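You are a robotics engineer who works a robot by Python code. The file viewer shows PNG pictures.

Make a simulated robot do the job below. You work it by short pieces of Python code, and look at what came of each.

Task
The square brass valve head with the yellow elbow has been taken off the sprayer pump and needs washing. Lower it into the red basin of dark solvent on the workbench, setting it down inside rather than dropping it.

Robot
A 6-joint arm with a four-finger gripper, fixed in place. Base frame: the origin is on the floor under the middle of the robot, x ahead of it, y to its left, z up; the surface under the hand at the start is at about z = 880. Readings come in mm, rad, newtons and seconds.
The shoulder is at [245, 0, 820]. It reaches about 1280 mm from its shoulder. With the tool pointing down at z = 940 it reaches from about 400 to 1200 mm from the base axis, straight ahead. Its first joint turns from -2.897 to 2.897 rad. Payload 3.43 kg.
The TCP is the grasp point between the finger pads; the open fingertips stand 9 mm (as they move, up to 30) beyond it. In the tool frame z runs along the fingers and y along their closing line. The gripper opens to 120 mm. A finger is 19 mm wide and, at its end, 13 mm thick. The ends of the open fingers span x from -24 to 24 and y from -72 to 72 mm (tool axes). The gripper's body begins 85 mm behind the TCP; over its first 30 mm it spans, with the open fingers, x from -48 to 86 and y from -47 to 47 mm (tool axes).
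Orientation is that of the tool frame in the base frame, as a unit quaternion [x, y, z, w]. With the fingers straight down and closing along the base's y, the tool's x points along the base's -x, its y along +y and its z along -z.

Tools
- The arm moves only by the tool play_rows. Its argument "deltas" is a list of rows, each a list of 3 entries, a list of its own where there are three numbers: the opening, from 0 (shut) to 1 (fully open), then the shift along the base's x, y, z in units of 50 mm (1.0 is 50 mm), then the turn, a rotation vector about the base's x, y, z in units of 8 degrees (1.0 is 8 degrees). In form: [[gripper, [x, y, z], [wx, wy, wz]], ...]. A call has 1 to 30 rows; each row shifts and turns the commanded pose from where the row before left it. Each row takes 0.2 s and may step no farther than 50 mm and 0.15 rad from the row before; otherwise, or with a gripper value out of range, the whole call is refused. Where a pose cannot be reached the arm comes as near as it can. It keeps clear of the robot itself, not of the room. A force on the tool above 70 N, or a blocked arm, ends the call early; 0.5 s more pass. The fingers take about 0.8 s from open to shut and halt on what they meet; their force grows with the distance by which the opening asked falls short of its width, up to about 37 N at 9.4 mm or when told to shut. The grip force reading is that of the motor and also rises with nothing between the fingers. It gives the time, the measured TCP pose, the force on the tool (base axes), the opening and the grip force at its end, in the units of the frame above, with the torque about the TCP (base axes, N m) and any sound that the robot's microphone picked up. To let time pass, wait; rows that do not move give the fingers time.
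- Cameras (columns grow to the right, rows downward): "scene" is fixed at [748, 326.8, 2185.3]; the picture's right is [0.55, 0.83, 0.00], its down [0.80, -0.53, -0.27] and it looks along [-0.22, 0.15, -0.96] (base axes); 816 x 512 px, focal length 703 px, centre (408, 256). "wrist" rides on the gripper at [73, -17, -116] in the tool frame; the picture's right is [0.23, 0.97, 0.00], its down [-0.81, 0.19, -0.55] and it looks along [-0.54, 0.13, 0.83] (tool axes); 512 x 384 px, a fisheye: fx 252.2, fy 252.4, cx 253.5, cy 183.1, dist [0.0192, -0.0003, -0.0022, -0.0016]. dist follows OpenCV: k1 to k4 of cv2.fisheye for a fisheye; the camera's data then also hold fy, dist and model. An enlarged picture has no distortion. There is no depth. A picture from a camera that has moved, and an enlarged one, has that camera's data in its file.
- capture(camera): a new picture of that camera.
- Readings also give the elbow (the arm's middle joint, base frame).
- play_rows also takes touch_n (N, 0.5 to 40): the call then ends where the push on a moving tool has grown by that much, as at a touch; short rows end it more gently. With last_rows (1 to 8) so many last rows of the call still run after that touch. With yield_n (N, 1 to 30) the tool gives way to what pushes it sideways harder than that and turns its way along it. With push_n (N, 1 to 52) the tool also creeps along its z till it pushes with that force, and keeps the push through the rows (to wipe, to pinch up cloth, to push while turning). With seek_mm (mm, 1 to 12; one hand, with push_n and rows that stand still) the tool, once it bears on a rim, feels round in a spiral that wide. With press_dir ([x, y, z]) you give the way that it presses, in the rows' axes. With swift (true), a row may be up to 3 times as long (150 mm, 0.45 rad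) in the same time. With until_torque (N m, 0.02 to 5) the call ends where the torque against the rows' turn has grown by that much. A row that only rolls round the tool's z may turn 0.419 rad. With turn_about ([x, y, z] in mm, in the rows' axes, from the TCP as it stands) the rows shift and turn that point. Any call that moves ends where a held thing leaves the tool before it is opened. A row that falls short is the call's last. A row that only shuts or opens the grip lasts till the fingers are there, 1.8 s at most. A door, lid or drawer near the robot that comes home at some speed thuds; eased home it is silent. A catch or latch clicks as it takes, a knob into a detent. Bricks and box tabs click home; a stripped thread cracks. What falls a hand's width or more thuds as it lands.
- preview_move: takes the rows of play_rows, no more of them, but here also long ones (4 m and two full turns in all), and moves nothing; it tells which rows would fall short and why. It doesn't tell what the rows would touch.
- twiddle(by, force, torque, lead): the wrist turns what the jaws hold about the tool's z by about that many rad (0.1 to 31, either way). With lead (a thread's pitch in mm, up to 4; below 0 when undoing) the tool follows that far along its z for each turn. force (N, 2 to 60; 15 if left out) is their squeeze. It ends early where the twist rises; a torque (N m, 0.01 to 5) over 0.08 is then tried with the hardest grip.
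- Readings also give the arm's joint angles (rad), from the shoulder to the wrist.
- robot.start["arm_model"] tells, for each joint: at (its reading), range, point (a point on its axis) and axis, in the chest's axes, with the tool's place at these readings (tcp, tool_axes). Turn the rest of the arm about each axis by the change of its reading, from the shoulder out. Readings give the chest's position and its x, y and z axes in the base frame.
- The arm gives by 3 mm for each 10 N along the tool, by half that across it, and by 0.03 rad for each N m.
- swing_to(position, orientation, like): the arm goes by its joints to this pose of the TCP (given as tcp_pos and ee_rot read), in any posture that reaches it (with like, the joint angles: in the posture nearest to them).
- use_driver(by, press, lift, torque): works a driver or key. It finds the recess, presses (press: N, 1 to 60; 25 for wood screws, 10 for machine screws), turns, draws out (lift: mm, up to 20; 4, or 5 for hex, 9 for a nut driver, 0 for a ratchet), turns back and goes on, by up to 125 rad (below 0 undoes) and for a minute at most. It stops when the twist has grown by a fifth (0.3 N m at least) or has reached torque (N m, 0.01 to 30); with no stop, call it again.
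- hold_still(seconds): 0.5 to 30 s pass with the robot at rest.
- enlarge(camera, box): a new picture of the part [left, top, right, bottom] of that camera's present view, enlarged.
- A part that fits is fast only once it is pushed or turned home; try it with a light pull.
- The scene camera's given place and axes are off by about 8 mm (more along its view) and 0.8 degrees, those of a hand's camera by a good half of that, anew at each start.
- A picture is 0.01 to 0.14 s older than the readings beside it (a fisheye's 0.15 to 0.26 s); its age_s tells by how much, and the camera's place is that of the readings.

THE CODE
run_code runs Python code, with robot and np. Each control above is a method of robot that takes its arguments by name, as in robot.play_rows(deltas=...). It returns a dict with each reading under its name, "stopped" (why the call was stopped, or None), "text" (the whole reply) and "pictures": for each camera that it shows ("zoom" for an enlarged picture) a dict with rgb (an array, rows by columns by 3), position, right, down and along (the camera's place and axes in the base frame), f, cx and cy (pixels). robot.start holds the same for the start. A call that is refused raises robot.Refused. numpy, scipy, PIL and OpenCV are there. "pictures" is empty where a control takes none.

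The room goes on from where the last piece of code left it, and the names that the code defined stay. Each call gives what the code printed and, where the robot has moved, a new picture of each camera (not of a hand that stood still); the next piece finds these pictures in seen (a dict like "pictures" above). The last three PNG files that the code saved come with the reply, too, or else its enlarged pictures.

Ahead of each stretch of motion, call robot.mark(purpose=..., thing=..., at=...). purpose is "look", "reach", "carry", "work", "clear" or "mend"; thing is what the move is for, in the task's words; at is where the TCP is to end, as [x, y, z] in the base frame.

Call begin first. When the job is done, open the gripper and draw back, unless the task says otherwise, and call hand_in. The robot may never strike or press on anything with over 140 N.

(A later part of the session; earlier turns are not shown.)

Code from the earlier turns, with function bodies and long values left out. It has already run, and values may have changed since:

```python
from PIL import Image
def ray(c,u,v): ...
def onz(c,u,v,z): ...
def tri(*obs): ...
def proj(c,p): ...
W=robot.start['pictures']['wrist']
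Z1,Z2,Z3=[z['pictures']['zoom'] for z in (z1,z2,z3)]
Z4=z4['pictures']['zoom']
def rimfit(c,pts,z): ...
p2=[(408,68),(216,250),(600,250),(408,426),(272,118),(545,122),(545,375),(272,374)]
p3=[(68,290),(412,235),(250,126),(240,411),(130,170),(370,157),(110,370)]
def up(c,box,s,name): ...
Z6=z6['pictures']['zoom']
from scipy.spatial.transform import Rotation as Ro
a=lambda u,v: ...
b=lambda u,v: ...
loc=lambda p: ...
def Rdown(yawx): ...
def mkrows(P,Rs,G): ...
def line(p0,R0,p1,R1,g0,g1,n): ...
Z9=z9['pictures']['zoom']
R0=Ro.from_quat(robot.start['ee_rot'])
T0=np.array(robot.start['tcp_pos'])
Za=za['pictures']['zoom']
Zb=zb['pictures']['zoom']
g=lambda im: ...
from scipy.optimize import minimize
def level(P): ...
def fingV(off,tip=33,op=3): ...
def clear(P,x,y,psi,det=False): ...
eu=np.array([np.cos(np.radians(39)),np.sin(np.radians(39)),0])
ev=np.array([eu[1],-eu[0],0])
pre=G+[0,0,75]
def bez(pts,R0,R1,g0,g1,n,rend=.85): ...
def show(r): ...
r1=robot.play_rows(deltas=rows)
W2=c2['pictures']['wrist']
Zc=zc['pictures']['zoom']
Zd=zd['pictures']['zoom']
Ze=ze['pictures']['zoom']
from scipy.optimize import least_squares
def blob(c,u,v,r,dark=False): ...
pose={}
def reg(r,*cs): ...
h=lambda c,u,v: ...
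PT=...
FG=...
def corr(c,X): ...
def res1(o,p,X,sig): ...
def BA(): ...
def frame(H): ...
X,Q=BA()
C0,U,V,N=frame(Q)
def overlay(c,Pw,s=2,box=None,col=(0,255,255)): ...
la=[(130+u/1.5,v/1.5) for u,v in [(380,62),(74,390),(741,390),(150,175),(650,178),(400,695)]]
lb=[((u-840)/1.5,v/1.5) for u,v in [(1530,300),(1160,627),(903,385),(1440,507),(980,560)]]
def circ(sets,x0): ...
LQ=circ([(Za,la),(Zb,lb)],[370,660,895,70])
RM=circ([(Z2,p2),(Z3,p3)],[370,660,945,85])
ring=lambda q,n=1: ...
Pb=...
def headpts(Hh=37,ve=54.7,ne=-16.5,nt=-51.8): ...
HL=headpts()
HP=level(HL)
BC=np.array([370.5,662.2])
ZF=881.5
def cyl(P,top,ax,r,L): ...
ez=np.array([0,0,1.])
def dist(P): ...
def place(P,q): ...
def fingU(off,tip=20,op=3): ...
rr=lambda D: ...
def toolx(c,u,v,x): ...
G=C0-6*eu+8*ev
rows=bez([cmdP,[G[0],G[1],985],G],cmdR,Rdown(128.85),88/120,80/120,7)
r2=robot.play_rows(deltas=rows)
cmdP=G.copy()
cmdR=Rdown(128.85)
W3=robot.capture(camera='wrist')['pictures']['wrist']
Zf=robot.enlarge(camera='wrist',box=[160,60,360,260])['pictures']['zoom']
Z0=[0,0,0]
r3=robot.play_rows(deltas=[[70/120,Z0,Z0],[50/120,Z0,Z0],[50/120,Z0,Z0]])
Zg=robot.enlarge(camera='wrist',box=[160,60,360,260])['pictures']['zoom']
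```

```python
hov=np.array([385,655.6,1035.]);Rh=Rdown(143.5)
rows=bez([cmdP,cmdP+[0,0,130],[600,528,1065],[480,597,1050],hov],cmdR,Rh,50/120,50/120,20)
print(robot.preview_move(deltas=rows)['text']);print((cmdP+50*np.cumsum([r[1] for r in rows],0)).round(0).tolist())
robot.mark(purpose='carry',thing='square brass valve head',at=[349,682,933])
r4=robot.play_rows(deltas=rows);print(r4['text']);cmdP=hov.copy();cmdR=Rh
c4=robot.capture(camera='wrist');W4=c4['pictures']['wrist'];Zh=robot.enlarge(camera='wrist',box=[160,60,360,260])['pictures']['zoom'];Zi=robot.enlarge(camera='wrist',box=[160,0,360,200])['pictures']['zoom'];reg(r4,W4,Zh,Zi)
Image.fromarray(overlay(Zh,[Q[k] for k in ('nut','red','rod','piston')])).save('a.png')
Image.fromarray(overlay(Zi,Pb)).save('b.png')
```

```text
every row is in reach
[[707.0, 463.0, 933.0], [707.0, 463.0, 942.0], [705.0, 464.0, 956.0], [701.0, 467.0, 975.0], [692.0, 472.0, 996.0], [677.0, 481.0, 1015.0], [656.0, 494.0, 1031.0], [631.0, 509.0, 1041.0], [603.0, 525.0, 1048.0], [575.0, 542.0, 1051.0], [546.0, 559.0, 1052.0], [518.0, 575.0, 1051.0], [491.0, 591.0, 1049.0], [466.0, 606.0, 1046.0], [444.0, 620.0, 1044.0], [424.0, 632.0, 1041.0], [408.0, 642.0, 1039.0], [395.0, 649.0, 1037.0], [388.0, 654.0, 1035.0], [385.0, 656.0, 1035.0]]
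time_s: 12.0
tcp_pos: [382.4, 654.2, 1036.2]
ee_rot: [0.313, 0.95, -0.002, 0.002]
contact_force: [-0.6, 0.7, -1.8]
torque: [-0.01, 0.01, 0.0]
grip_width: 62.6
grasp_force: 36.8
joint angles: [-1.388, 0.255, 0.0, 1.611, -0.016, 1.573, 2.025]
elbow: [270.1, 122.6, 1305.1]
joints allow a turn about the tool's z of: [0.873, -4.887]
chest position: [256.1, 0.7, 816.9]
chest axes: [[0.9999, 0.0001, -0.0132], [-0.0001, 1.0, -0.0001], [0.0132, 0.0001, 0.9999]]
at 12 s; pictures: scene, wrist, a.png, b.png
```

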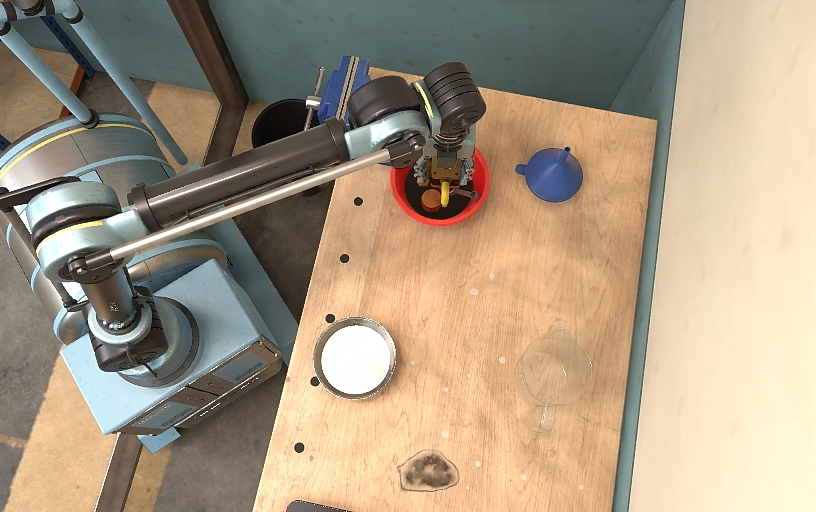

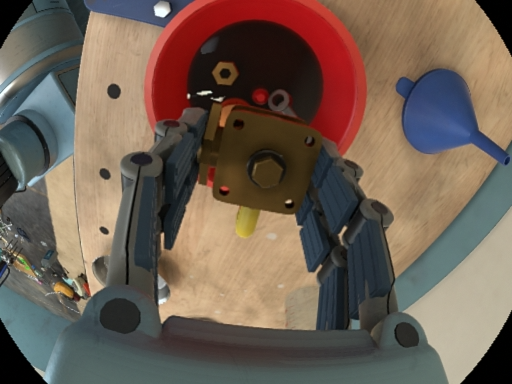

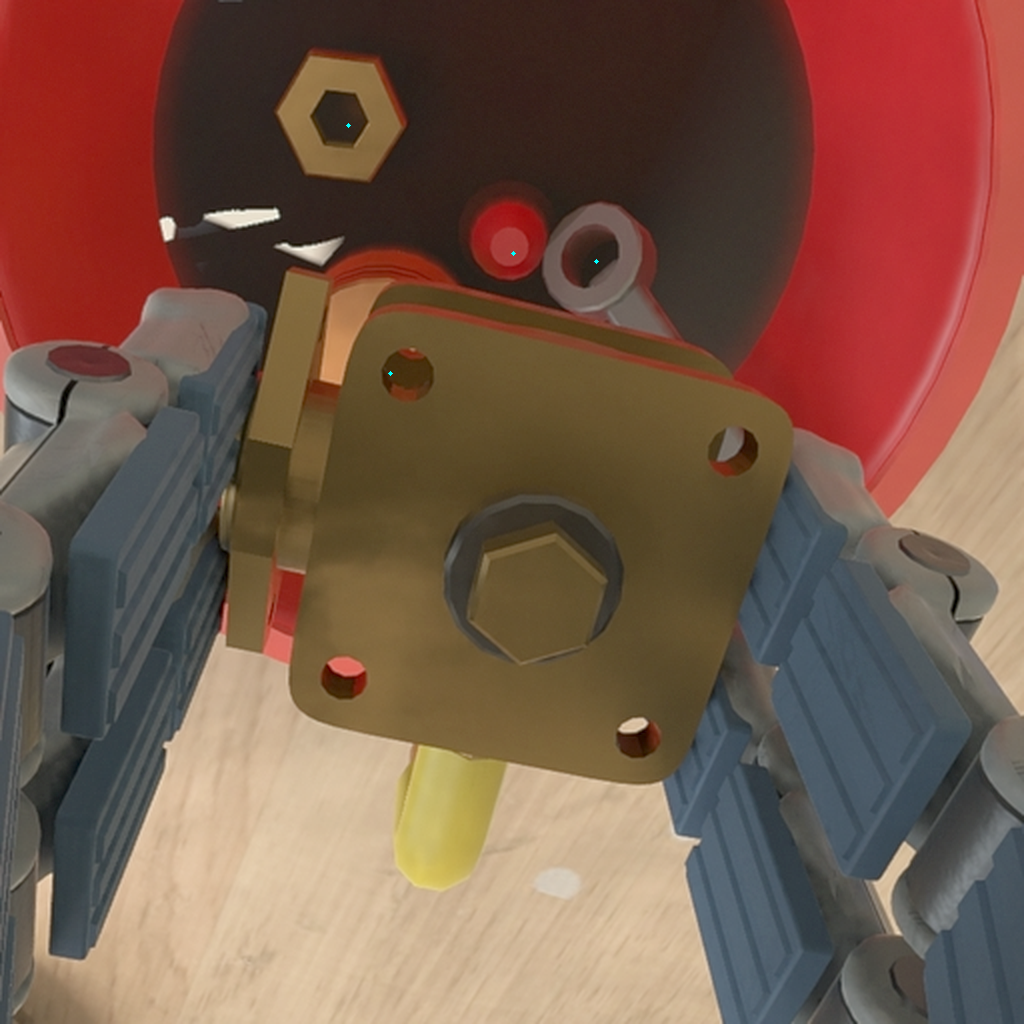

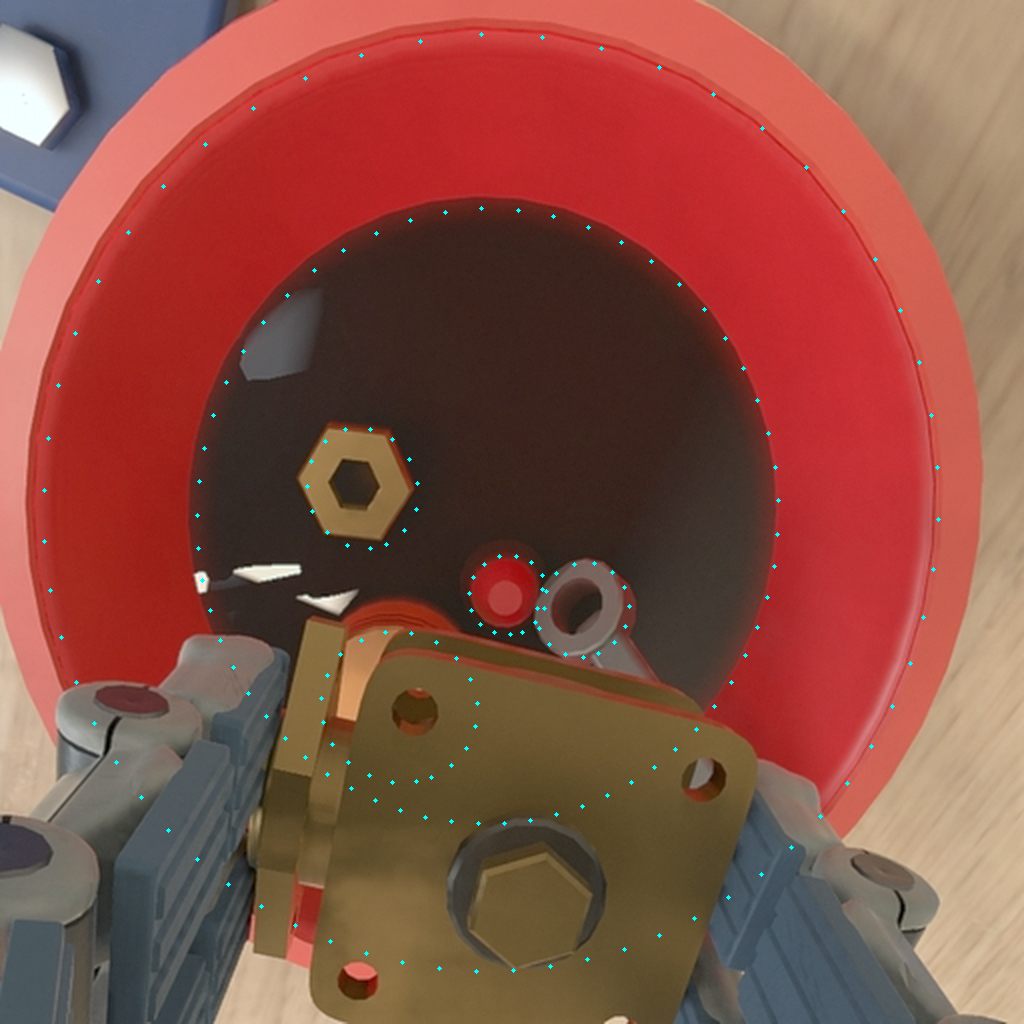

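```python
Mc=R0.inv().apply(np.array([W['right'],W['down'],W['along']]));pc=R0.inv().apply(W['position']-T0)
def posefrom(c):
    R=Ro.align_vectors(np.array([c['right'],c['down'],c['along']]),Mc)[0];return c['position']-R.apply(pc),R
for n,c in [('r1',r1['pictures']['wrist']),('W2',W2),('Zc',Zc),('r2',r2['pictures']['wrist']),('W3',W3),('Zf',Zf),('Zg',Zg),('r4',r4['pictures']['wrist']),('W4',W4),('Zh',Zh),('Zi',Zi),('seen',seen['wrist'])]:
    T,R=posefrom(c);print(n,T.round(1),R.as_quat().round(4));pose[id(c)]=(T,R)
Zj=robot.enlarge(camera='wrist',box=[195,45,305,155])['pictures']['zoom'];pose[id(Zj)]=posefrom(Zj);print(pose[id(Zj)][0])
Zk=robot.enlarge(camera='scene',box=[400,140,490,230])['pictures']['zoom']
Zl=robot.enlarge(camera='wrist',box=[140,0,370,200])['pictures']['zoom'];pose[id(Zl)]=posefrom(Zl)
W5=robot.capture(camera='wrist')['pictures']['wrist'];pose[id(W5)]=posefrom(W5)
Image.fromarray(overlay(Zj,[])).save('a.png');Image.fromarray(overlay(Zk,[],2,(152,0,664,512))).save('b.png');Image.fromarray(overlay(Zl,[])).save('c.png')
```

```text
Traceback (most recent call last):
  File "code19", line 5, in <module>
    for n,c in [('r1',r1['pictures']['wrist']),('W2',W2),('Zc',Zc),('r2',r2['pictures']['wrist']),('W3',W3),('Zf',Zf),('Zg',Zg),('r4',r4['pictures']['wrist']),('W4',W4),('Zh',Zh),('Zi',Zi),('seen',seen['wrist'])]:
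                      ~~~~~~~~~~~~~~^^^^^^^^^
KeyError: 'wrist'
at 12 s; pictures: none, as the robot has not moved
```

```python
for n,c in [('W2',W2),('Zc',Zc),('W3',W3),('Zf',Zf),('Zg',Zg),('W4',W4),('Zh',Zh),('Zi',Zi)]:
    T,R=posefrom(c);print(n,T.round(1),R.as_quat().round(4));pose[id(c)]=(T,R)
Zj=robot.enlarge(camera='wrist',box=[195,45,305,155])['pictures']['zoom'];pose[id(Zj)]=posefrom(Zj);print(pose[id(Zj)][0])
Zk=robot.enlarge(camera='scene',box=[400,140,490,230])['pictures']['zoom']
Zl=robot.enlarge(camera='wrist',box=[140,0,370,200])['pictures']['zoom'];pose[id(Zl)]=posefrom(Zl)
W5=robot.capture(camera='wrist')['pictures']['wrist'];pose[id(W5)]=posefrom(W5)
Image.fromarray(overlay(Zj,[])).save('a.png');Image.fromarray(overlay(Zk,[],2,(152,0,664,512))).save('b.png');Image.fromarray(overlay(Zl,[])).save('c.png')
```

```text
W2 [ 697.6  456.2 1017.1] [ 0.431  0.902 -0.001  0.002]
Zc [ 697.6  456.2 1017.1] [ 0.431  0.902 -0.001  0.002]
W3 [703.6 461.8 930.3] [ 0.43   0.903 -0.002  0.   ]
Zf [703.6 461.8 930.3] [ 0.43   0.903 -0.002  0.   ]
Zg [703.3 461.8 930.2] [ 0.43   0.903 -0.002  0.   ]
W4 [ 382.7  653.3 1037.2] [ 0.312  0.95  -0.002  0.002]
Zh [ 382.7  653.3 1037.2] [ 0.312  0.95  -0.002  0.002]
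Zi [ 382.7  653.3 1037.2] [ 0.312  0.95  -0.002  0.002]
[ 382.675  653.303 1037.162]
at 12 s; pictures: a.png, b.png, c.png
```

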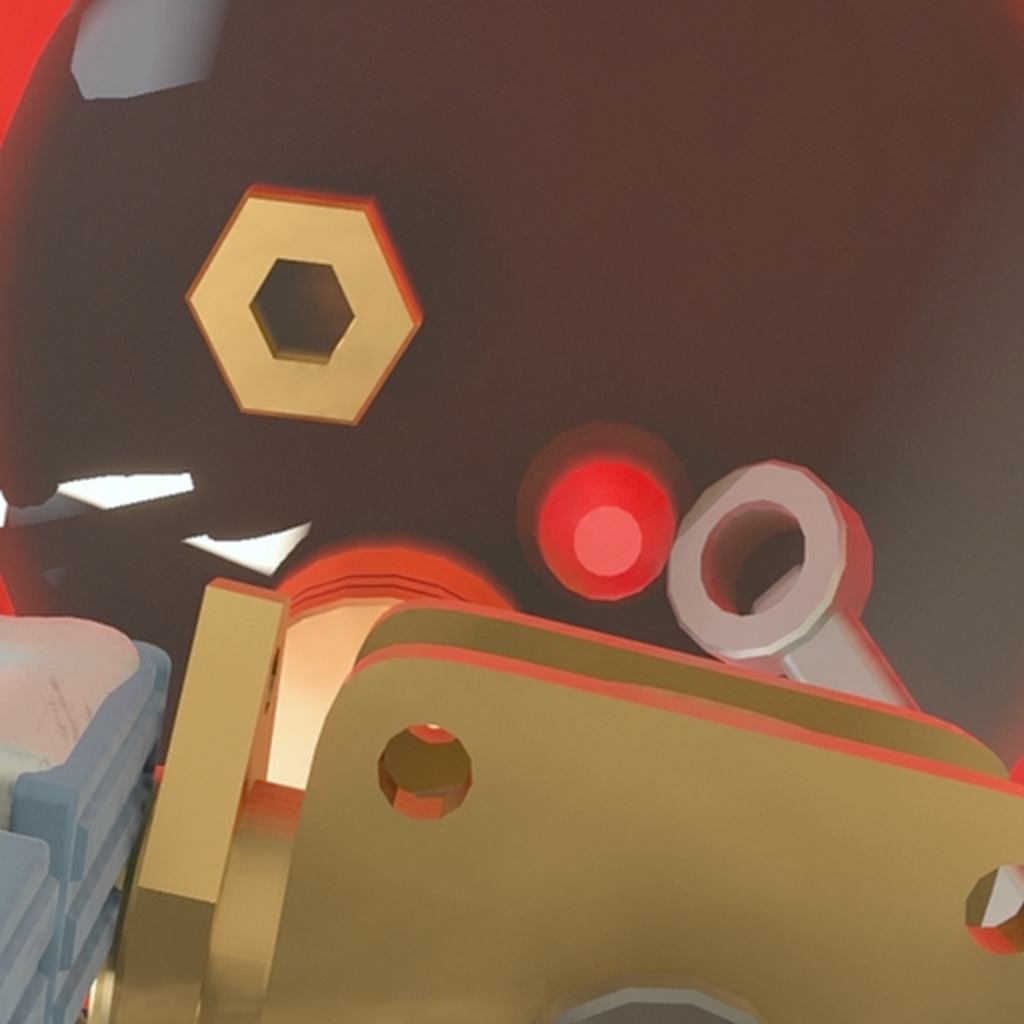

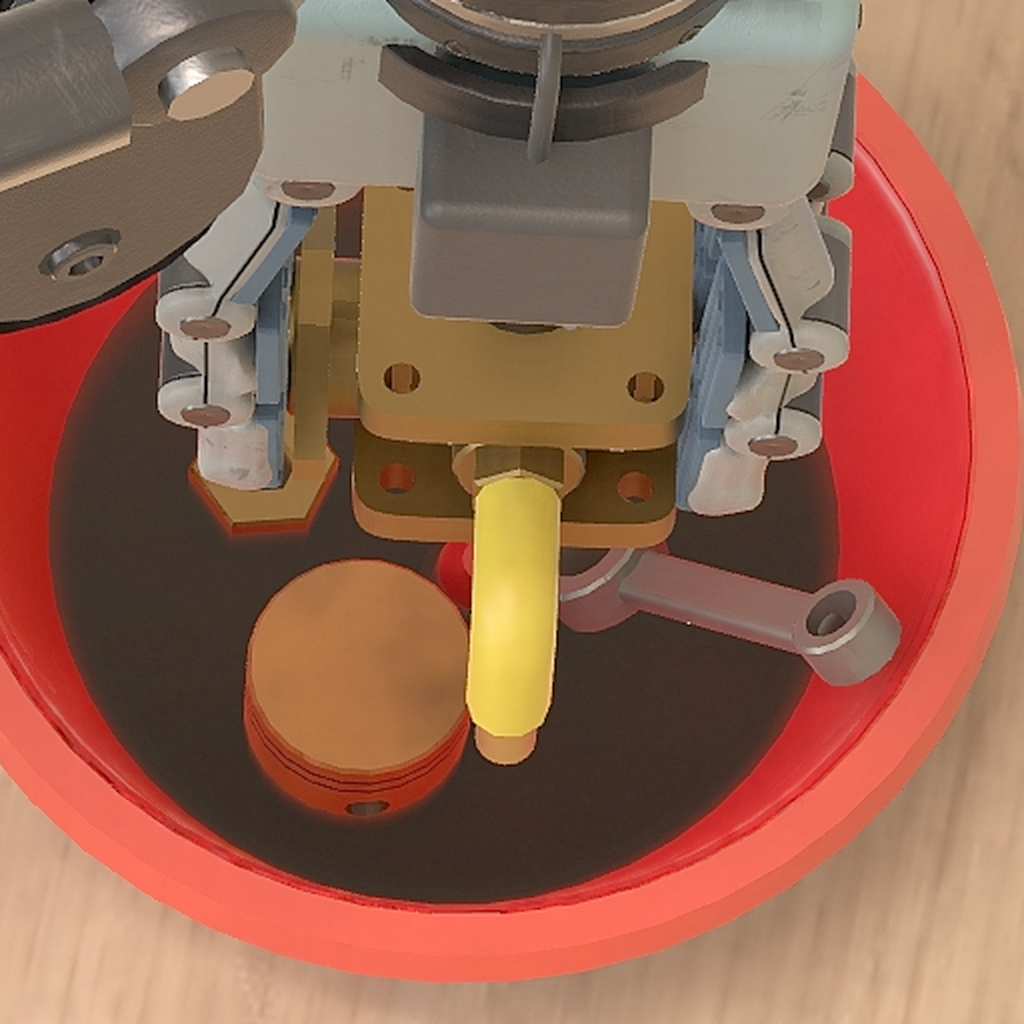

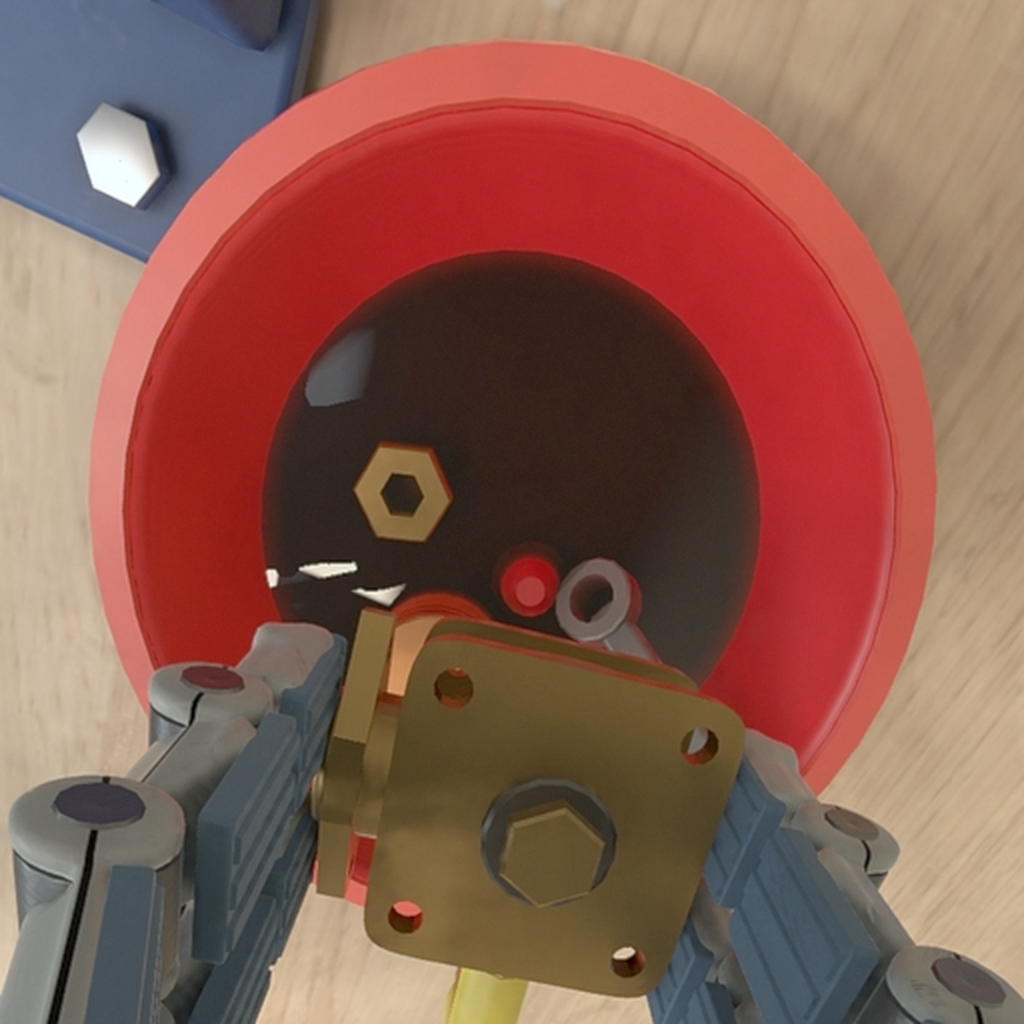

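```python
k_=lambda u,v:(Zk,152+(u-.5)/2,(v-.5)/2)
PT2={k:list(v) for k,v in PT.items()}
for n,p in dict(A=(427,369),B=(748,447),C=(651,732),D=(359,674),hex=(557,595),flD=(246,544),flA=(264,434),ftA=(303,267),ftD=(237,643)).items():PT2[n].append(h(Zf,*p))
PT2['nut'].append(h(Zj,303,310));PT2['red'].append(h(Zj,607,541));PT2['rod'].append(h(Zj,753,558));PT2['bolt'].append(h(Zl,119,154))
PT2['piston'].append(k_(362,665));PT2['rods'].append(k_(832,613))
PT2['t6'].append(blob(W5,113.5,91,11,1));PT2['t7'].append(blob(W5,105,174,9,1))
HL0={n:loc(Q[n]) for n in('A','B','C','D','hex','flD','flA','ftA','ftD')};print(HL0)
HO=[(n,h(Zh,*p)) for n,p in dict(A=(408,375),B=(733,451),C=(638,737),D=(344,678),hex=(537,598),flD=(232,550),flA=(249,440),ftA=(287,273),ftD=(227,646)).items()]+[('D',k_(402,378)),('C',k_(646,387)),('Db',k_(397,478)),('Cb',k_(635,487))]
HL0['Db']=np.array([-19,19,-31.]);HL0['Cb']=np.array([19,19,-31.])
CI=[(0,[(Za,*p) for p in la]+[(Zb,*p) for p in lb]+[h(Zl,*p) for p in[(510,250),(261,505),(761,515),(330,331),(688,327),(722,655),(280,600)]]+[k_(49,520),k_(842,520)]),
    (1,[(Z2,*p) for p in p2]+[(Z3,*p) for p in p3]+[h(Zl,*p) for p in[(520,107),(131,490),(892,490),(232,238),(780,215),(850,690)]])]
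grp={}
for i,cs in enumerate([(W,Z3,Z4,Z6,Z9,Zb),(W2,Zc,Zd,Ze),(W3,Zf),(W4,W5,Zh,Zi,Zj,Zl)]):
    for c in cs:grp[id(c)]=i
corr0=corr
def corr(c,X):
    d=corr0(c,X)
    if id(c) in grp and len(X)==NX:
        e=X[15+6*grp[id(c)]:21+6*grp[id(c)]];d['position']=d['position']+e[:3];dR=Ro.from_rotvec(e[3:])
        for k in('right','down','along'):d[k]=dR.apply(d[k])
    return d
names=list(PT2);NX=53+3*len(names)
def f(X):
    cache={}
    def cc(c):
        if id(c) not in cache:cache[id(c)]=corr(c,X)
        return cache[id(c)]
    def r1_(o,p,sig):
        O,d=ray(cc(o[0]),o[1],o[2]);q=p-O;return (q-d*(q@d))/(sig+0.0004*np.linalg.norm(q))
    r=[X[:3]/6,X[3:6]/.006,X[6:9]/7,X[9:12]/.01,[(X[13]-9)/1.,(X[14]-23)/4],X[15:39]/np.tile([1,1,1,.002,.002,.002],4)]
    for i,n in enumerate(names):
        p=X[53+3*i:56+3*i];r+=[r1_(o,p,.15) for o in PT2[n]]
        if n[0]=='t':r.append([(p[2]-X[12])/.3])
    for o,x,y,k in FG:
        T,R=pose[id(o[0])];O,d=ray(corr0(o[0],X),o[1],o[2]);q=T+R.apply([x,y,X[13+k]])-O;r.append((q-d*(q@d))/.7)
    Ax=Ro.from_rotvec(X[42:45]).apply([U,V,N])
    for n,o in HO:r.append(r1_(o,X[39:42]+HL0[n]@Ax,.2))
    for j,os in CI:
        q=X[45+4*j:49+4*j];r.append([(np.linalg.norm(onz(cc(c),u,v,q[2])[:2]-q[:2])-q[3])/.7 for c,u,v in os])
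    return np.concatenate(r)
X0=np.r_[X[:15],np.zeros(24),380,663,1024,0,0,.25,LQ,RM,np.concatenate([Q[n] for n in names])]
s=least_squares(f,X0,loss='soft_l1',x_scale='jac',max_nfev=25);X=s.x;print(s.cost,len(s.fun),X[:15],X[15:39].reshape(4,6),sep='\n')
Q={n:X[53+3*i:56+3*i] for i,n in enumerate(names)};LQ,RM=X[45:49],X[49:53];BC=LQ[:2];print(LQ,RM)
for n in('nut','piston','red','rod','rods','A','C'):print(n,Q[n])
Ch=X[39:42];Ax=Ro.from_rotvec(X[42:45]).apply([U,V,N]);print(Ch,Ax,np.degrees(np.arctan2(Ax[1,1],Ax[1,0])))
Hw=Ch+HL@Ax;print('lowest',Hw[:,2].min())
Pb=np.vstack([ring(LQ),ring(RM),ring([*Q['nut'],12.5],4),ring([*Q['piston'],18.5],3),ring([*Q['red'][:2],Q['red'][2]-7,9.5],4)])
Image.fromarray(overlay(Zk,np.vstack([Pb,Hw]),2,(152,0,664,512))).save('b.png');Image.fromarray(overlay(Zl,np.vstack([Pb,Hw]))).save('c.png')
```

```text
{'A': array([-19., -19.,   0.]), 'B': array([ 19. , -18.9,  -0. ]), 'C': array([18.9, 18.9,  0. ]), 'D': array([-18.9,  19. ,  -0. ]), 'hex': array([ 0.3, -0. , 10.3]), 'flD': array([-35.4,   6.7,  -4.2]), 'flA': array([-35.4,  -6.7,  -3.9]), 'ftA': array([-35.5, -25. , -15.7]), 'ftD': array([-35.3,  25.2, -16. ])}
35.23752823496416
383
[ -2.662  -0.42   11.203  -0.002  -0.001  -0.006  14.536   0.903   0.778
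   0.004   0.004   0.002 877.857   8.811  23.918]
[[-0.767  0.122 -0.112 -0.     0.001 -0.   ]
 [-0.222 -0.755 -0.147 -0.001  0.     0.001]
 [ 0.45   0.216 -0.169  0.    -0.     0.   ]
 [ 0.298  0.261  0.446  0.001 -0.001 -0.   ]]
[370.008 661.788 891.739  68.808] [369.267 661.907 940.463  85.993]
nut [343.269 641.77  897.108]
piston [388.343 631.369 913.148]
red [379.616 663.425 896.639]
rod [387.449 678.78  898.868]
rods [433.58  694.024 943.731]
A [680.174 474.414 913.756]
C [733.143 469.013 921.069]
[ 382.535  661.807 1026.072] [[ 0.587  0.809  0.023]
 [ 0.792 -0.58   0.19 ]
 [-0.167  0.093  0.982]] -36.20010846220224
lowest 984.3917667575373
at 12 s; pictures: b.png, c.png
```

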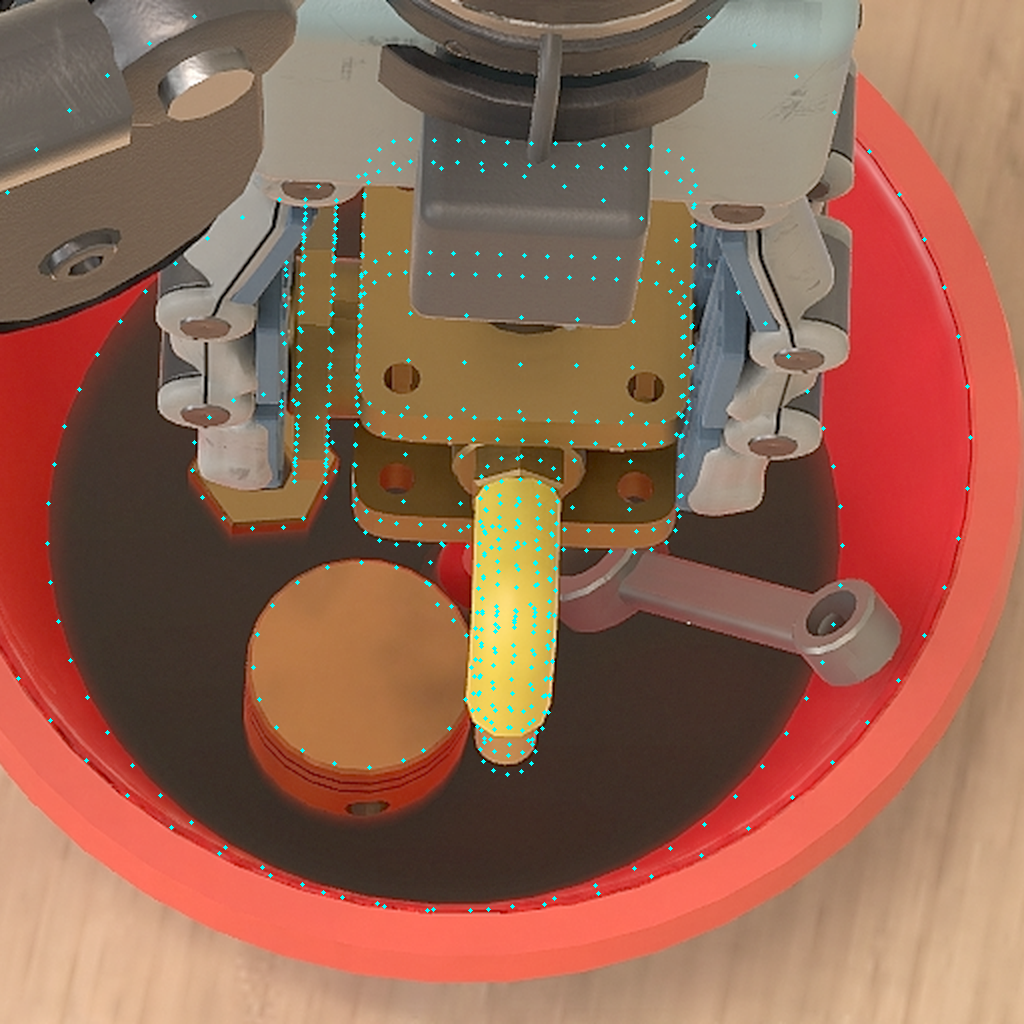

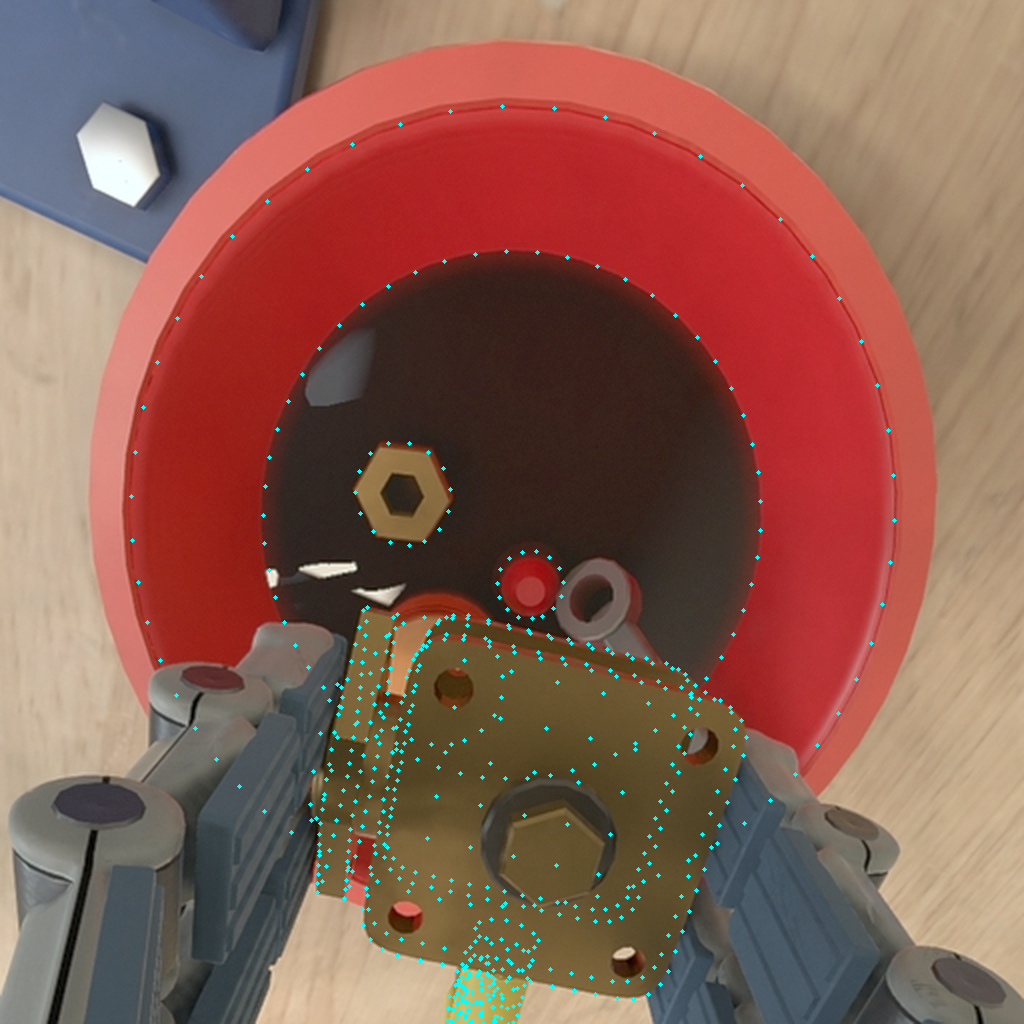

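```python
nv=np.array([onz(corr(Zj,X),(u-.5)/2,(v-.5)/2,Q['nut'][2])[:2] for u,v in [(247,195),(369,208),(419,324),(355,424),(241,411),(187,299)]]);print(nv-Q['nut'][:2])
def hexd(P):
    e=np.roll(nv,-1,0)-nv;n=np.c_[e[:,1],-e[:,0]];n/=np.linalg.norm(n,axis=1)[:,None];n*=np.sign(((nv-nv.mean(0))*n).sum(1))[:,None]
    return np.maximum((P[:,:2]@n.T-(nv*n).sum(1)).max(1),P[:,2]-Q['nut'][2]).min()
def dist2(P):
    D=dist(P);D['nut']=hexd(P);D['red']=min(cyl(P,Q['red'],ez,4,20).min(),cyl(P,Q['red']-4*ez,ez,7.5,20).min(),cyl(P,Q['red']-7.5*ez,ez,10.3,20).min());return D
Tn=pose[id(Zh)][0]+X[33:36];Rn=Ro.from_rotvec(X[36:39])*pose[id(Zh)][1]
print('head in tool',Rn.inv().apply(Ch-Tn),Rn.inv().apply(Ax))
HL=headpts(ve=54.2,nt=-51.5);Hrel=Ch+HL@Ax-Tn
Frel=lambda w:Rn.apply([[x,s*(w/2+t),28-hh] for s in(-1,1) for hh,t in((0,0),(0,6),(2,12.5),(20,13),(33,18),(66,21)) for x in np.linspace(-24,24,7)])
evh=np.array([Ax[1,0],Ax[1,1],0]);evh/=np.linalg.norm(evh)
Lv=Ro.from_rotvec(-0.018*evh);print(Lv.apply(Ax))
def put(P,q,zf):
    R=Ro.from_euler('z',q[2],degrees=True)*Lv;return R.apply(P)+[q[0],q[1],zf-R.apply(Hrel)[:,2].min()]
for zf in(881,883):
    P=np.vstack([Hrel,Frel(69)]);best=None
    for q0 in([349,683,0],[350,684,-2],[347,682,2]):
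        r=minimize(lambda q:-min(dist2(put(P,q,zf)).values()),q0,method='Nelder-Mead',options=dict(initial_simplex=np.array(q0)+np.vstack([np.zeros(3),1.5*np.eye(3)])))
        if best is None or r.fun<best.fun:best=r
    q=best.x;print(zf,q,put(np.zeros((1,3)),q,zf),rr(dist2(put(Hrel,q,zf))),rr(dist2(put(Frel(69),q,zf))))
    if zf==881:qb=q
Image.fromarray(overlay(Zl,put(Hrel,qb,881))).save('c.png');Image.fromarray(overlay(Za,put(Hrel,qb,881),2,(130,0,690,512))).save('b.png')
print(Tn,cmdP)
```

```text
[[-12.595  -0.46 ]
 [ -6.366  11.119]
 [  6.228  11.25 ]
 [ 12.957   0.093]
 [  6.668 -11.261]
 [ -6.031 -11.338]]
head in tool [ 5.314  6.392 11.496] [[ 0.008  1.    -0.024]
 [-0.983  0.003 -0.184]
 [ 0.184 -0.025 -0.983]]
[[ 0.587  0.81   0.005]
 [ 0.794 -0.577  0.19 ]
 [-0.156  0.108  0.982]]
881 [346.421 683.481  -1.37 ] [[346.421 683.481 933.997]] {'wall': 1.8, 'nut': -0.2, 'piston': -0.2, 'red': 2.1, 'rod': -0.2} {'wall': -0.2, 'nut': 9.6, 'piston': 26.8, 'red': 27.8, 'rod': 7.2}
883 [342.613 681.124   2.607] [[342.613 681.124 935.997]] {'wall': 2.0, 'nut': 0.4, 'piston': 0.4, 'red': 1.4, 'rod': 2.0} {'wall': 0.4, 'nut': 11.6, 'piston': 27.2, 'red': 28.8, 'rod': 10.3}
[ 382.972  653.564 1037.609] [ 385.   655.6 1035. ]
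at 12 s; pictures: c.png, b.png
```

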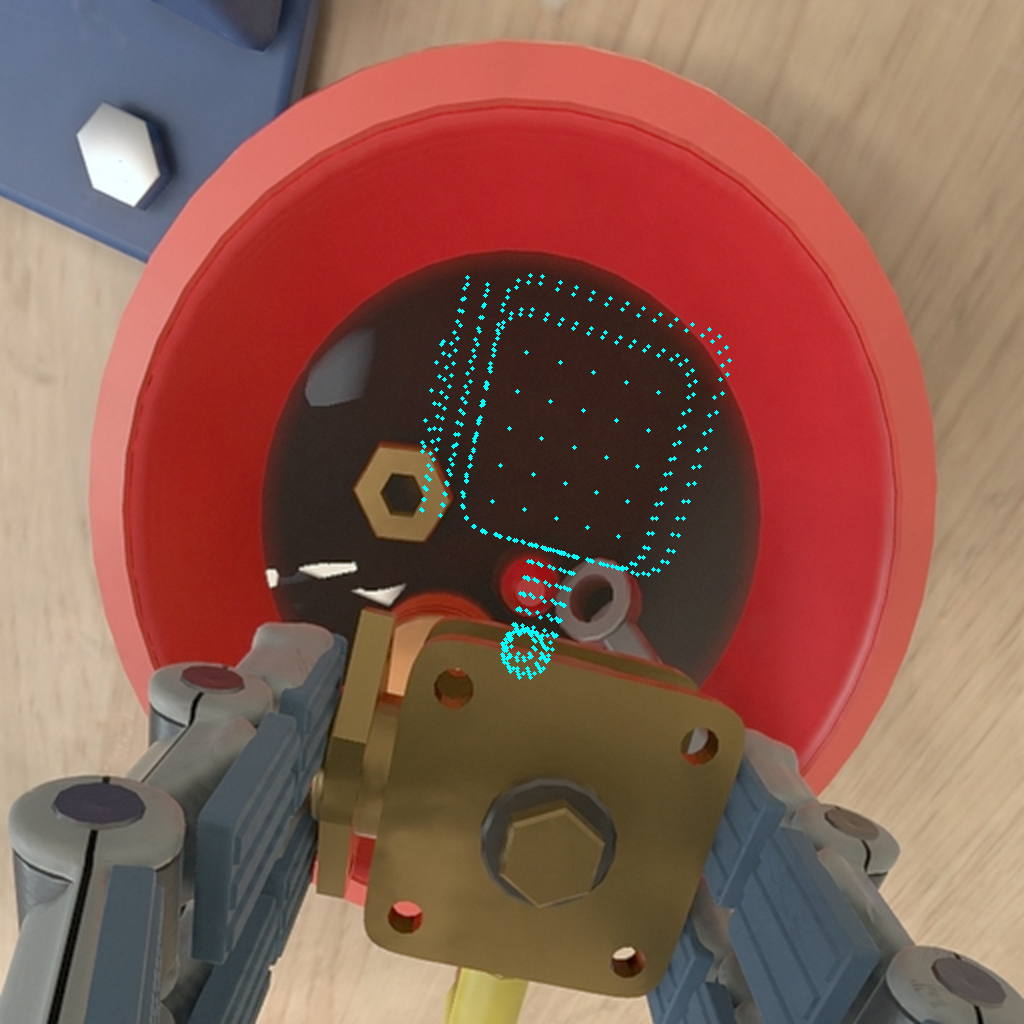

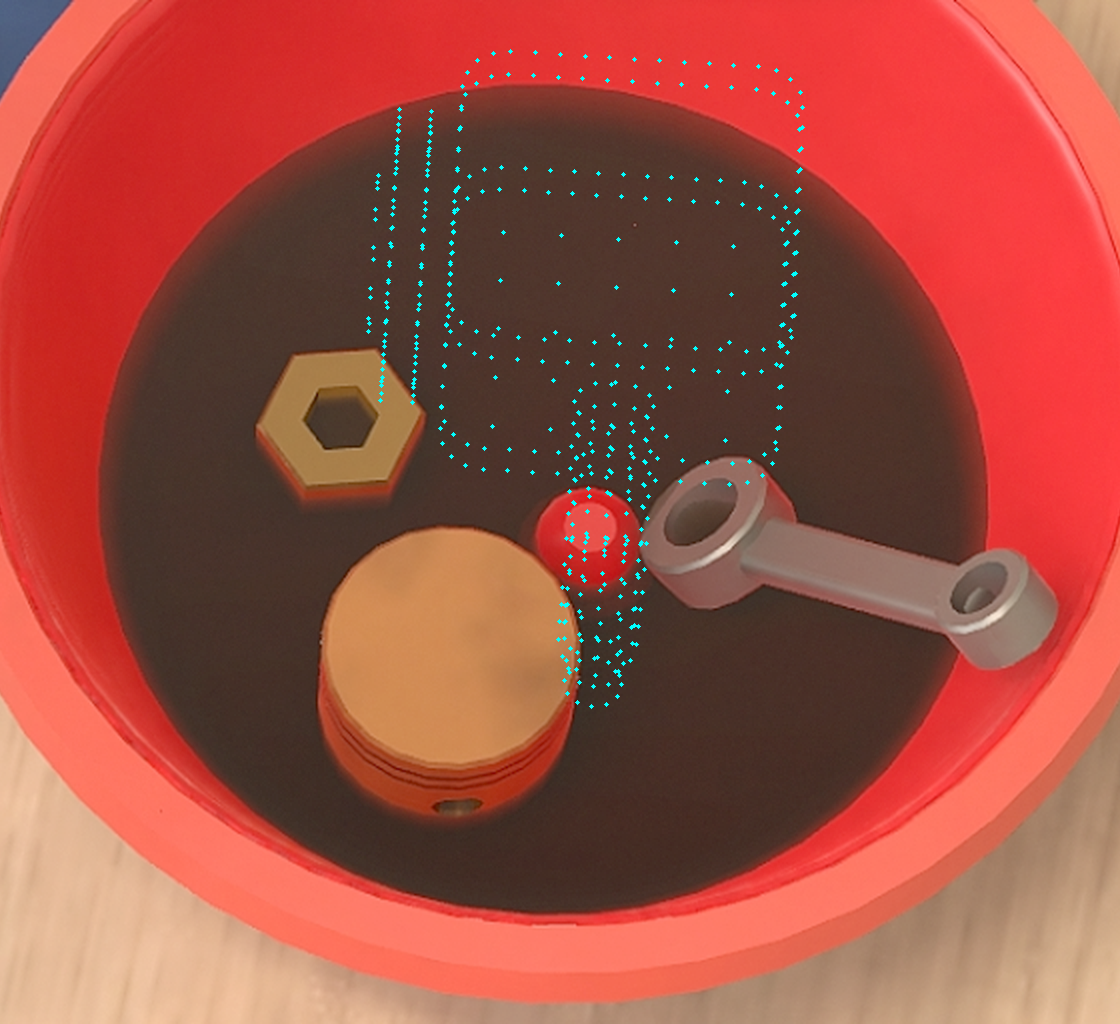

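```python
for q in ([344.8,683,.5],[345.3,683.3,.3],[345.5,683.8,0]):
    print(q,rr(dist2(put(Hrel,q,881.5))),rr(dist2(put(Frel(62.6),q,881.5))))
qb=np.array([345.3,683.3,.3])
goal=put(np.zeros((1,3)),qb,881.5)[0];print(goal)
d=goal+[0,0,37]-Tn;Rg=Ro.from_euler('z',qb[2],degrees=True)*Lv*cmdR
rows=bez([cmdP,cmdP+d*[.9,.9,.25],cmdP+d*[1,1,.5],cmdP+d],cmdR,Rg,50/120,50/120,8)
r5=robot.play_rows(deltas=rows);print(r5['text']);cmdP=cmdP+d;cmdR=Rg
Zm=robot.enlarge(camera='wrist',box=[110,0,410,270])['pictures']['zoom'];pose[id(Zm)]=posefrom(Zm);print(pose[id(Zm)][0])
Zn=robot.enlarge(camera='scene',box=[400,135,490,225])['pictures']['zoom']
Image.fromarray(overlay(Zn,np.vstack([Pb,put(Hrel,qb,918.5)]),2,(152,0,664,512))).save('b.png');Image.fromarray(overlay(Zm,Pb)).save('c.png')
```

```text
[344.8, 683, 0.5] {'wall': 1.3, 'nut': -0.9, 'piston': 0.7, 'red': 2.5, 'rod': 1.2} {'wall': 1.4, 'nut': 10.1, 'piston': 25.7, 'red': 26.3, 'rod': 7.7}
[345.3, 683.3, 0.3] {'wall': 1.3, 'nut': -0.6, 'piston': 1.0, 'red': 2.8, 'rod': 0.9} {'wall': 1.3, 'nut': 10.1, 'piston': 25.4, 'red': 26.5, 'rod': 7.5}
[345.5, 683.8, 0] {'wall': 1.1, 'nut': -0.1, 'piston': 1.2, 'red': 2.8, 'rod': 0.9} {'wall': 1.0, 'nut': 10.1, 'piston': 25.6, 'red': 26.7, 'rod': 7.5}
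[345.3   683.3   934.497]
time_s: 14.1
tcp_pos: [345.9, 686.4, 970.0]
ee_rot: [0.31, 0.951, -0.006, -0.005]
contact_force: [0.4, 0.5, -2.3]
torque: [-0.01, 0.02, 0.03]
grip_width: 62.6
grasp_force: 37.2
joint angles: [-1.445, 0.321, 0.0, 1.742, -0.003, 1.58, 2.075]
elbow: [264.4, 154.3, 1292.6]
joints allow a turn about the tool's z of: [0.873, -5.061]
chest position: [256.2, 0.8, 816.8]
chest axes: [[0.9999, 0.0001, -0.0133], [-0.0001, 1.0, -0.0001], [0.0133, 0.0001, 0.9999]]
[346.135 684.649 970.208]
at 14 s; pictures: scene, wrist, b.png, c.png
```

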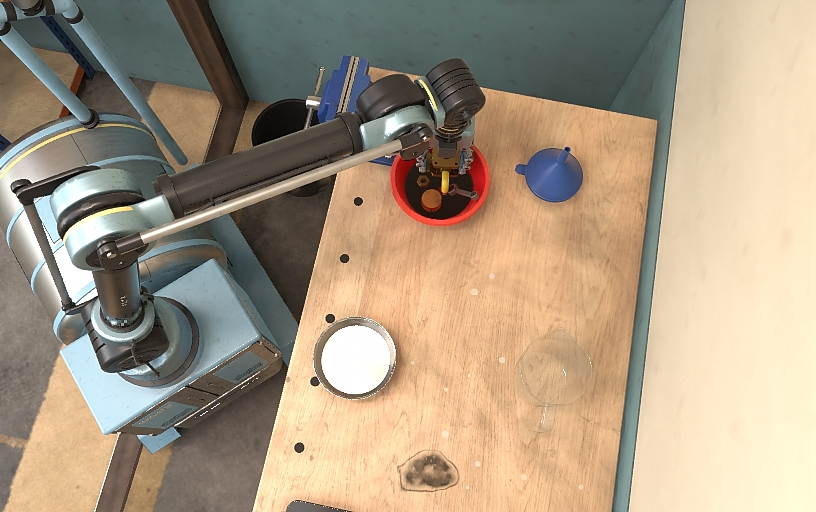

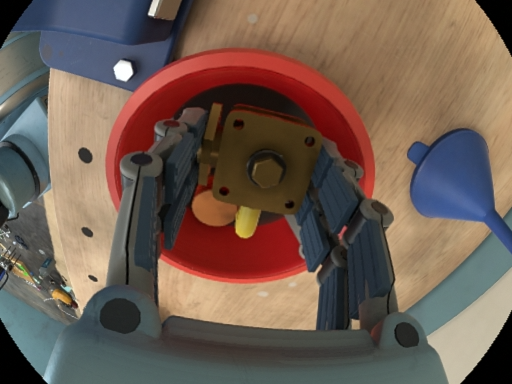

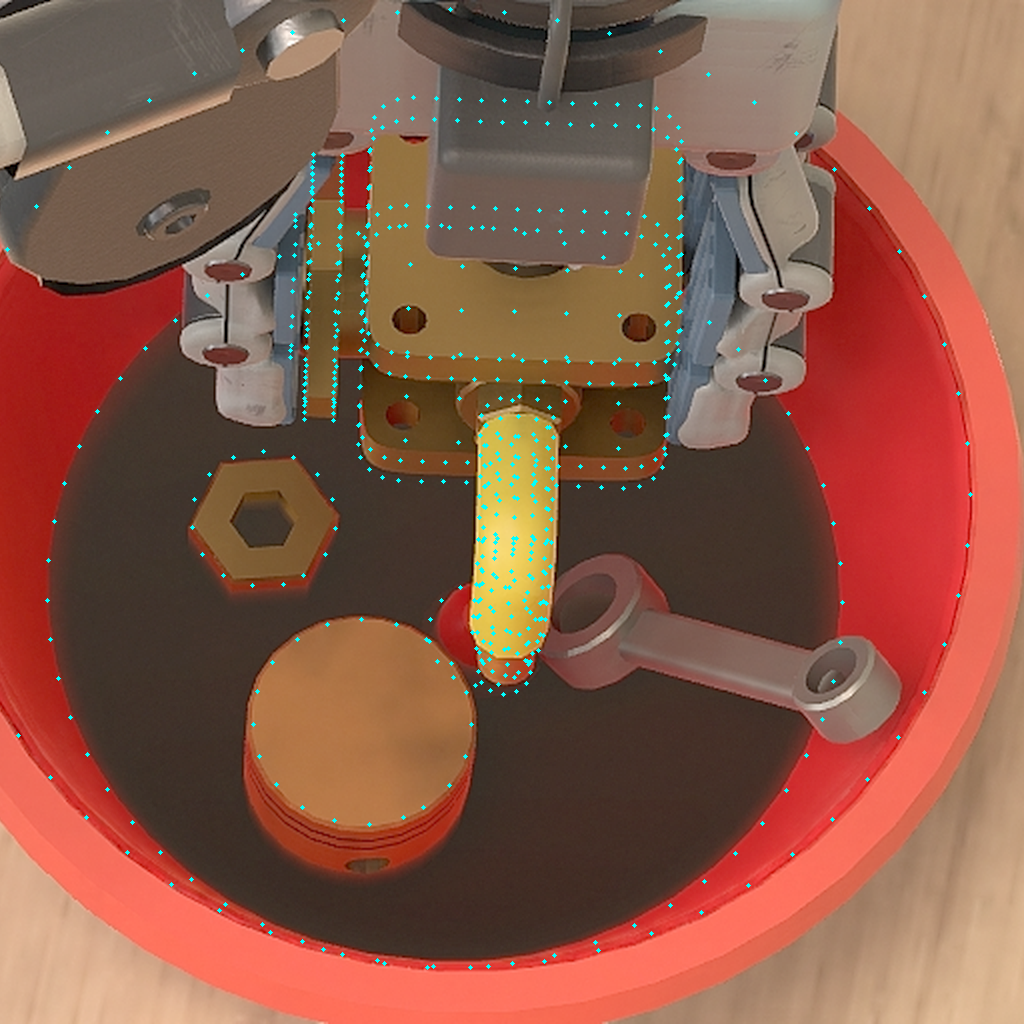

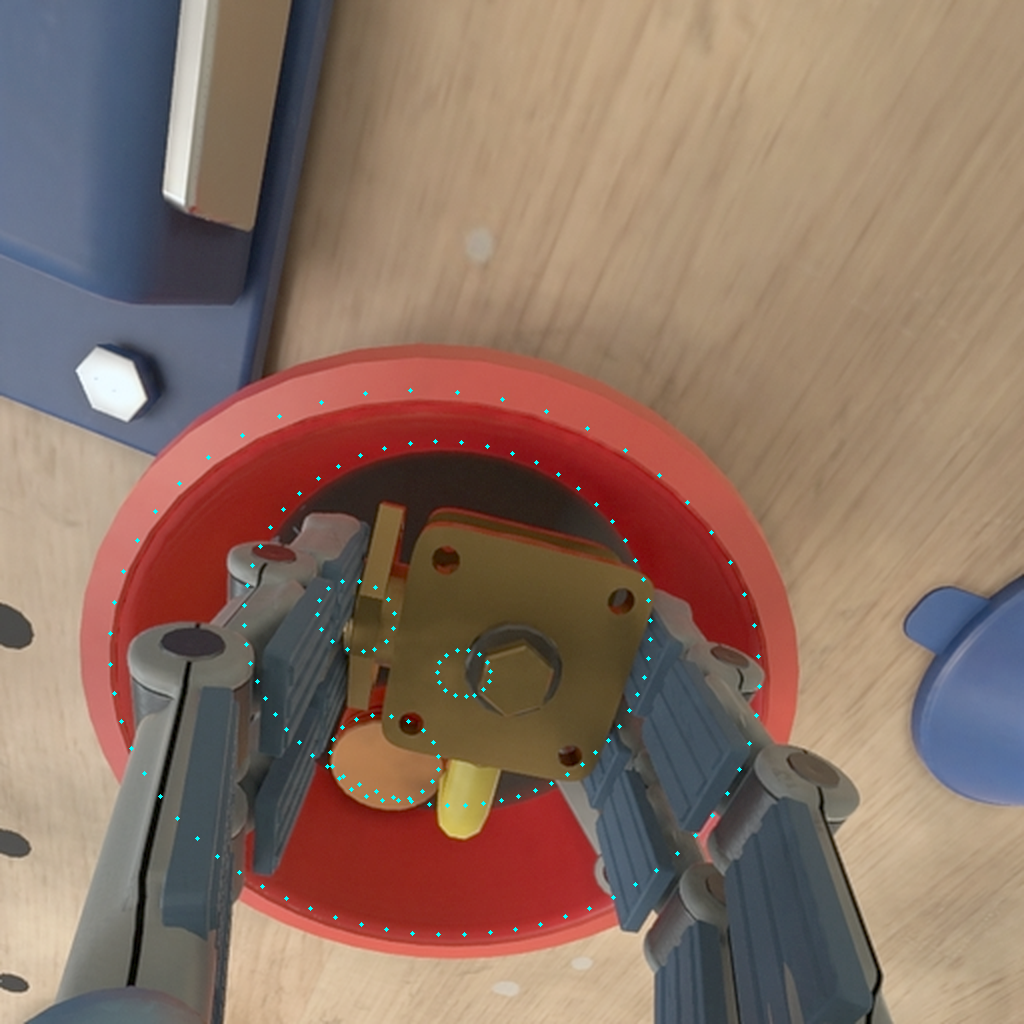

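```python
n_=lambda u,v:(Zn,152+(u-.5)/2,(v-.5)/2)
Rq=Ro.from_euler('z',qb[2],degrees=True)*Lv;Tq=goal+[0,0,37];c0=corr(Zh,X)
def camat(c,T,R):
    d=dict(c);d['position']=T+R.apply(c0['position']-Tn)
    for k in('right','down','along'):d[k]=R.apply(c0[k])
    return d
def g(e):
    T=Tq+e[:3];R=Ro.from_rotvec(e[3:])*Rq;r=[(T-[346,685.5,970.1])/1.2,((R*Rn)*pose[id(Zm)][1].inv()).as_rotvec()/.003]
    for n,o in [('D',n_(409,319)),('C',n_(639,327)),('Db',n_(402,413)),('Cb',n_(628,423))]:
        O,d=ray(corr(o[0],X),o[1],o[2]);q=T+R.apply(Ch+HL0[n]@Ax-Tn)-O;r.append((q-d*(q@d))/.5)
    c=camat(Zm,T,R)
    for n,p in [('bolt',(112,383)),('piston',(386,765))]:
        O,d=ray(*h(c,*p));q=Q[n]-O;r.append((q-d*(q@d))/.6)
    for q,ps in[(RM,[(420,405),(122,630),(240,446),(640,467),(450,941),(760,640)]),(LQ,[(440,451),(330,481),(570,490),(520,803)])]:
        r.append([(np.linalg.norm(onz(*h(c,*p),q[2])[:2]-q[:2])-q[3])/.8 for p in ps])
    return np.concatenate(r)
s=least_squares(g,np.zeros(6));e=s.x;print(e,s.fun.round(1))
Tnow=Tq+e[:3];print(Tnow,cmdP)
```

```text
[-1.366  1.167 -1.987  0.01   0.008  0.002] [-1.7 -0.9 -0.5 -0.1  1.3  0.4 -0.8  0.7  0.5 -1.5  0.5  0.6  1.4 -0.8
 -0.7  0.5 -0.6 -0.3  0.4 -0.9  0.4  0.8  0.6  0.2 -0.9 -1.6  0.8  0.2
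  0.4  0.6 -0.6 -0.1 -0.7  0.8]
[343.934 684.467 969.51 ] [347.328 685.336 968.888]
at 14 s; pictures: none, as the robot has not moved
```

```python
gq=50/120
rows=[[gq,[.7/50,-.55/50,-5/50],Z0]]*2+[[gq,[0,0,-5/50],Z0]]*2+[[gq,[0,0,-4/50],Z0],[gq,[0,0,-3/50],Z0]]+[[gq,[0,0,-2/50],Z0]]*2+[[gq,[0,0,-1.5/50],Z0]]*7
r6=robot.play_rows(deltas=rows,touch_n=2.5);print(r6['text'])
Zo=robot.enlarge(camera='wrist',box=[90,30,420,320])['pictures']['zoom'];pose[id(Zo)]=posefrom(Zo);print(pose[id(Zo)][0])
Zp=robot.enlarge(camera='scene',box=[400,135,490,225])['pictures']['zoom']
Image.fromarray(overlay(Zp,np.vstack([Pb,put(Hrel,qb,881.5)]),2,(152,0,664,512))).save('b.png');Image.fromarray(overlay(Zo,Pb)).save('c.png')
```

```text
time_s: 16.6
tcp_pos: [347.6, 683.5, 938.8]
ee_rot: [0.31, 0.951, -0.006, -0.005]
contact_force: [0.2, -0.2, -1.9]
torque: [0.0, 0.0, -0.04]
grip_width: 62.6
grasp_force: 37.3
joint angles: [-1.442, 0.332, 0.0, 1.81, -0.003, 1.58, 2.072]
elbow: [264.6, 159.0, 1291.9]
joints allow a turn about the tool's z of: [0.873, -5.061]
chest position: [256.1, 0.8, 816.8]
chest axes: [[0.9999, 0.0, -0.0133], [0.0, 1.0, -0.0001], [0.0133, 0.0001, 0.9999]]
stopped in row 10: the force on the tool changed by as much as was asked; the commanded pose now lies on the row's line, as far along as the tool got
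[346.567 683.097 938.539]
at 17 s; pictures: scene, wrist, b.png, c.png
```

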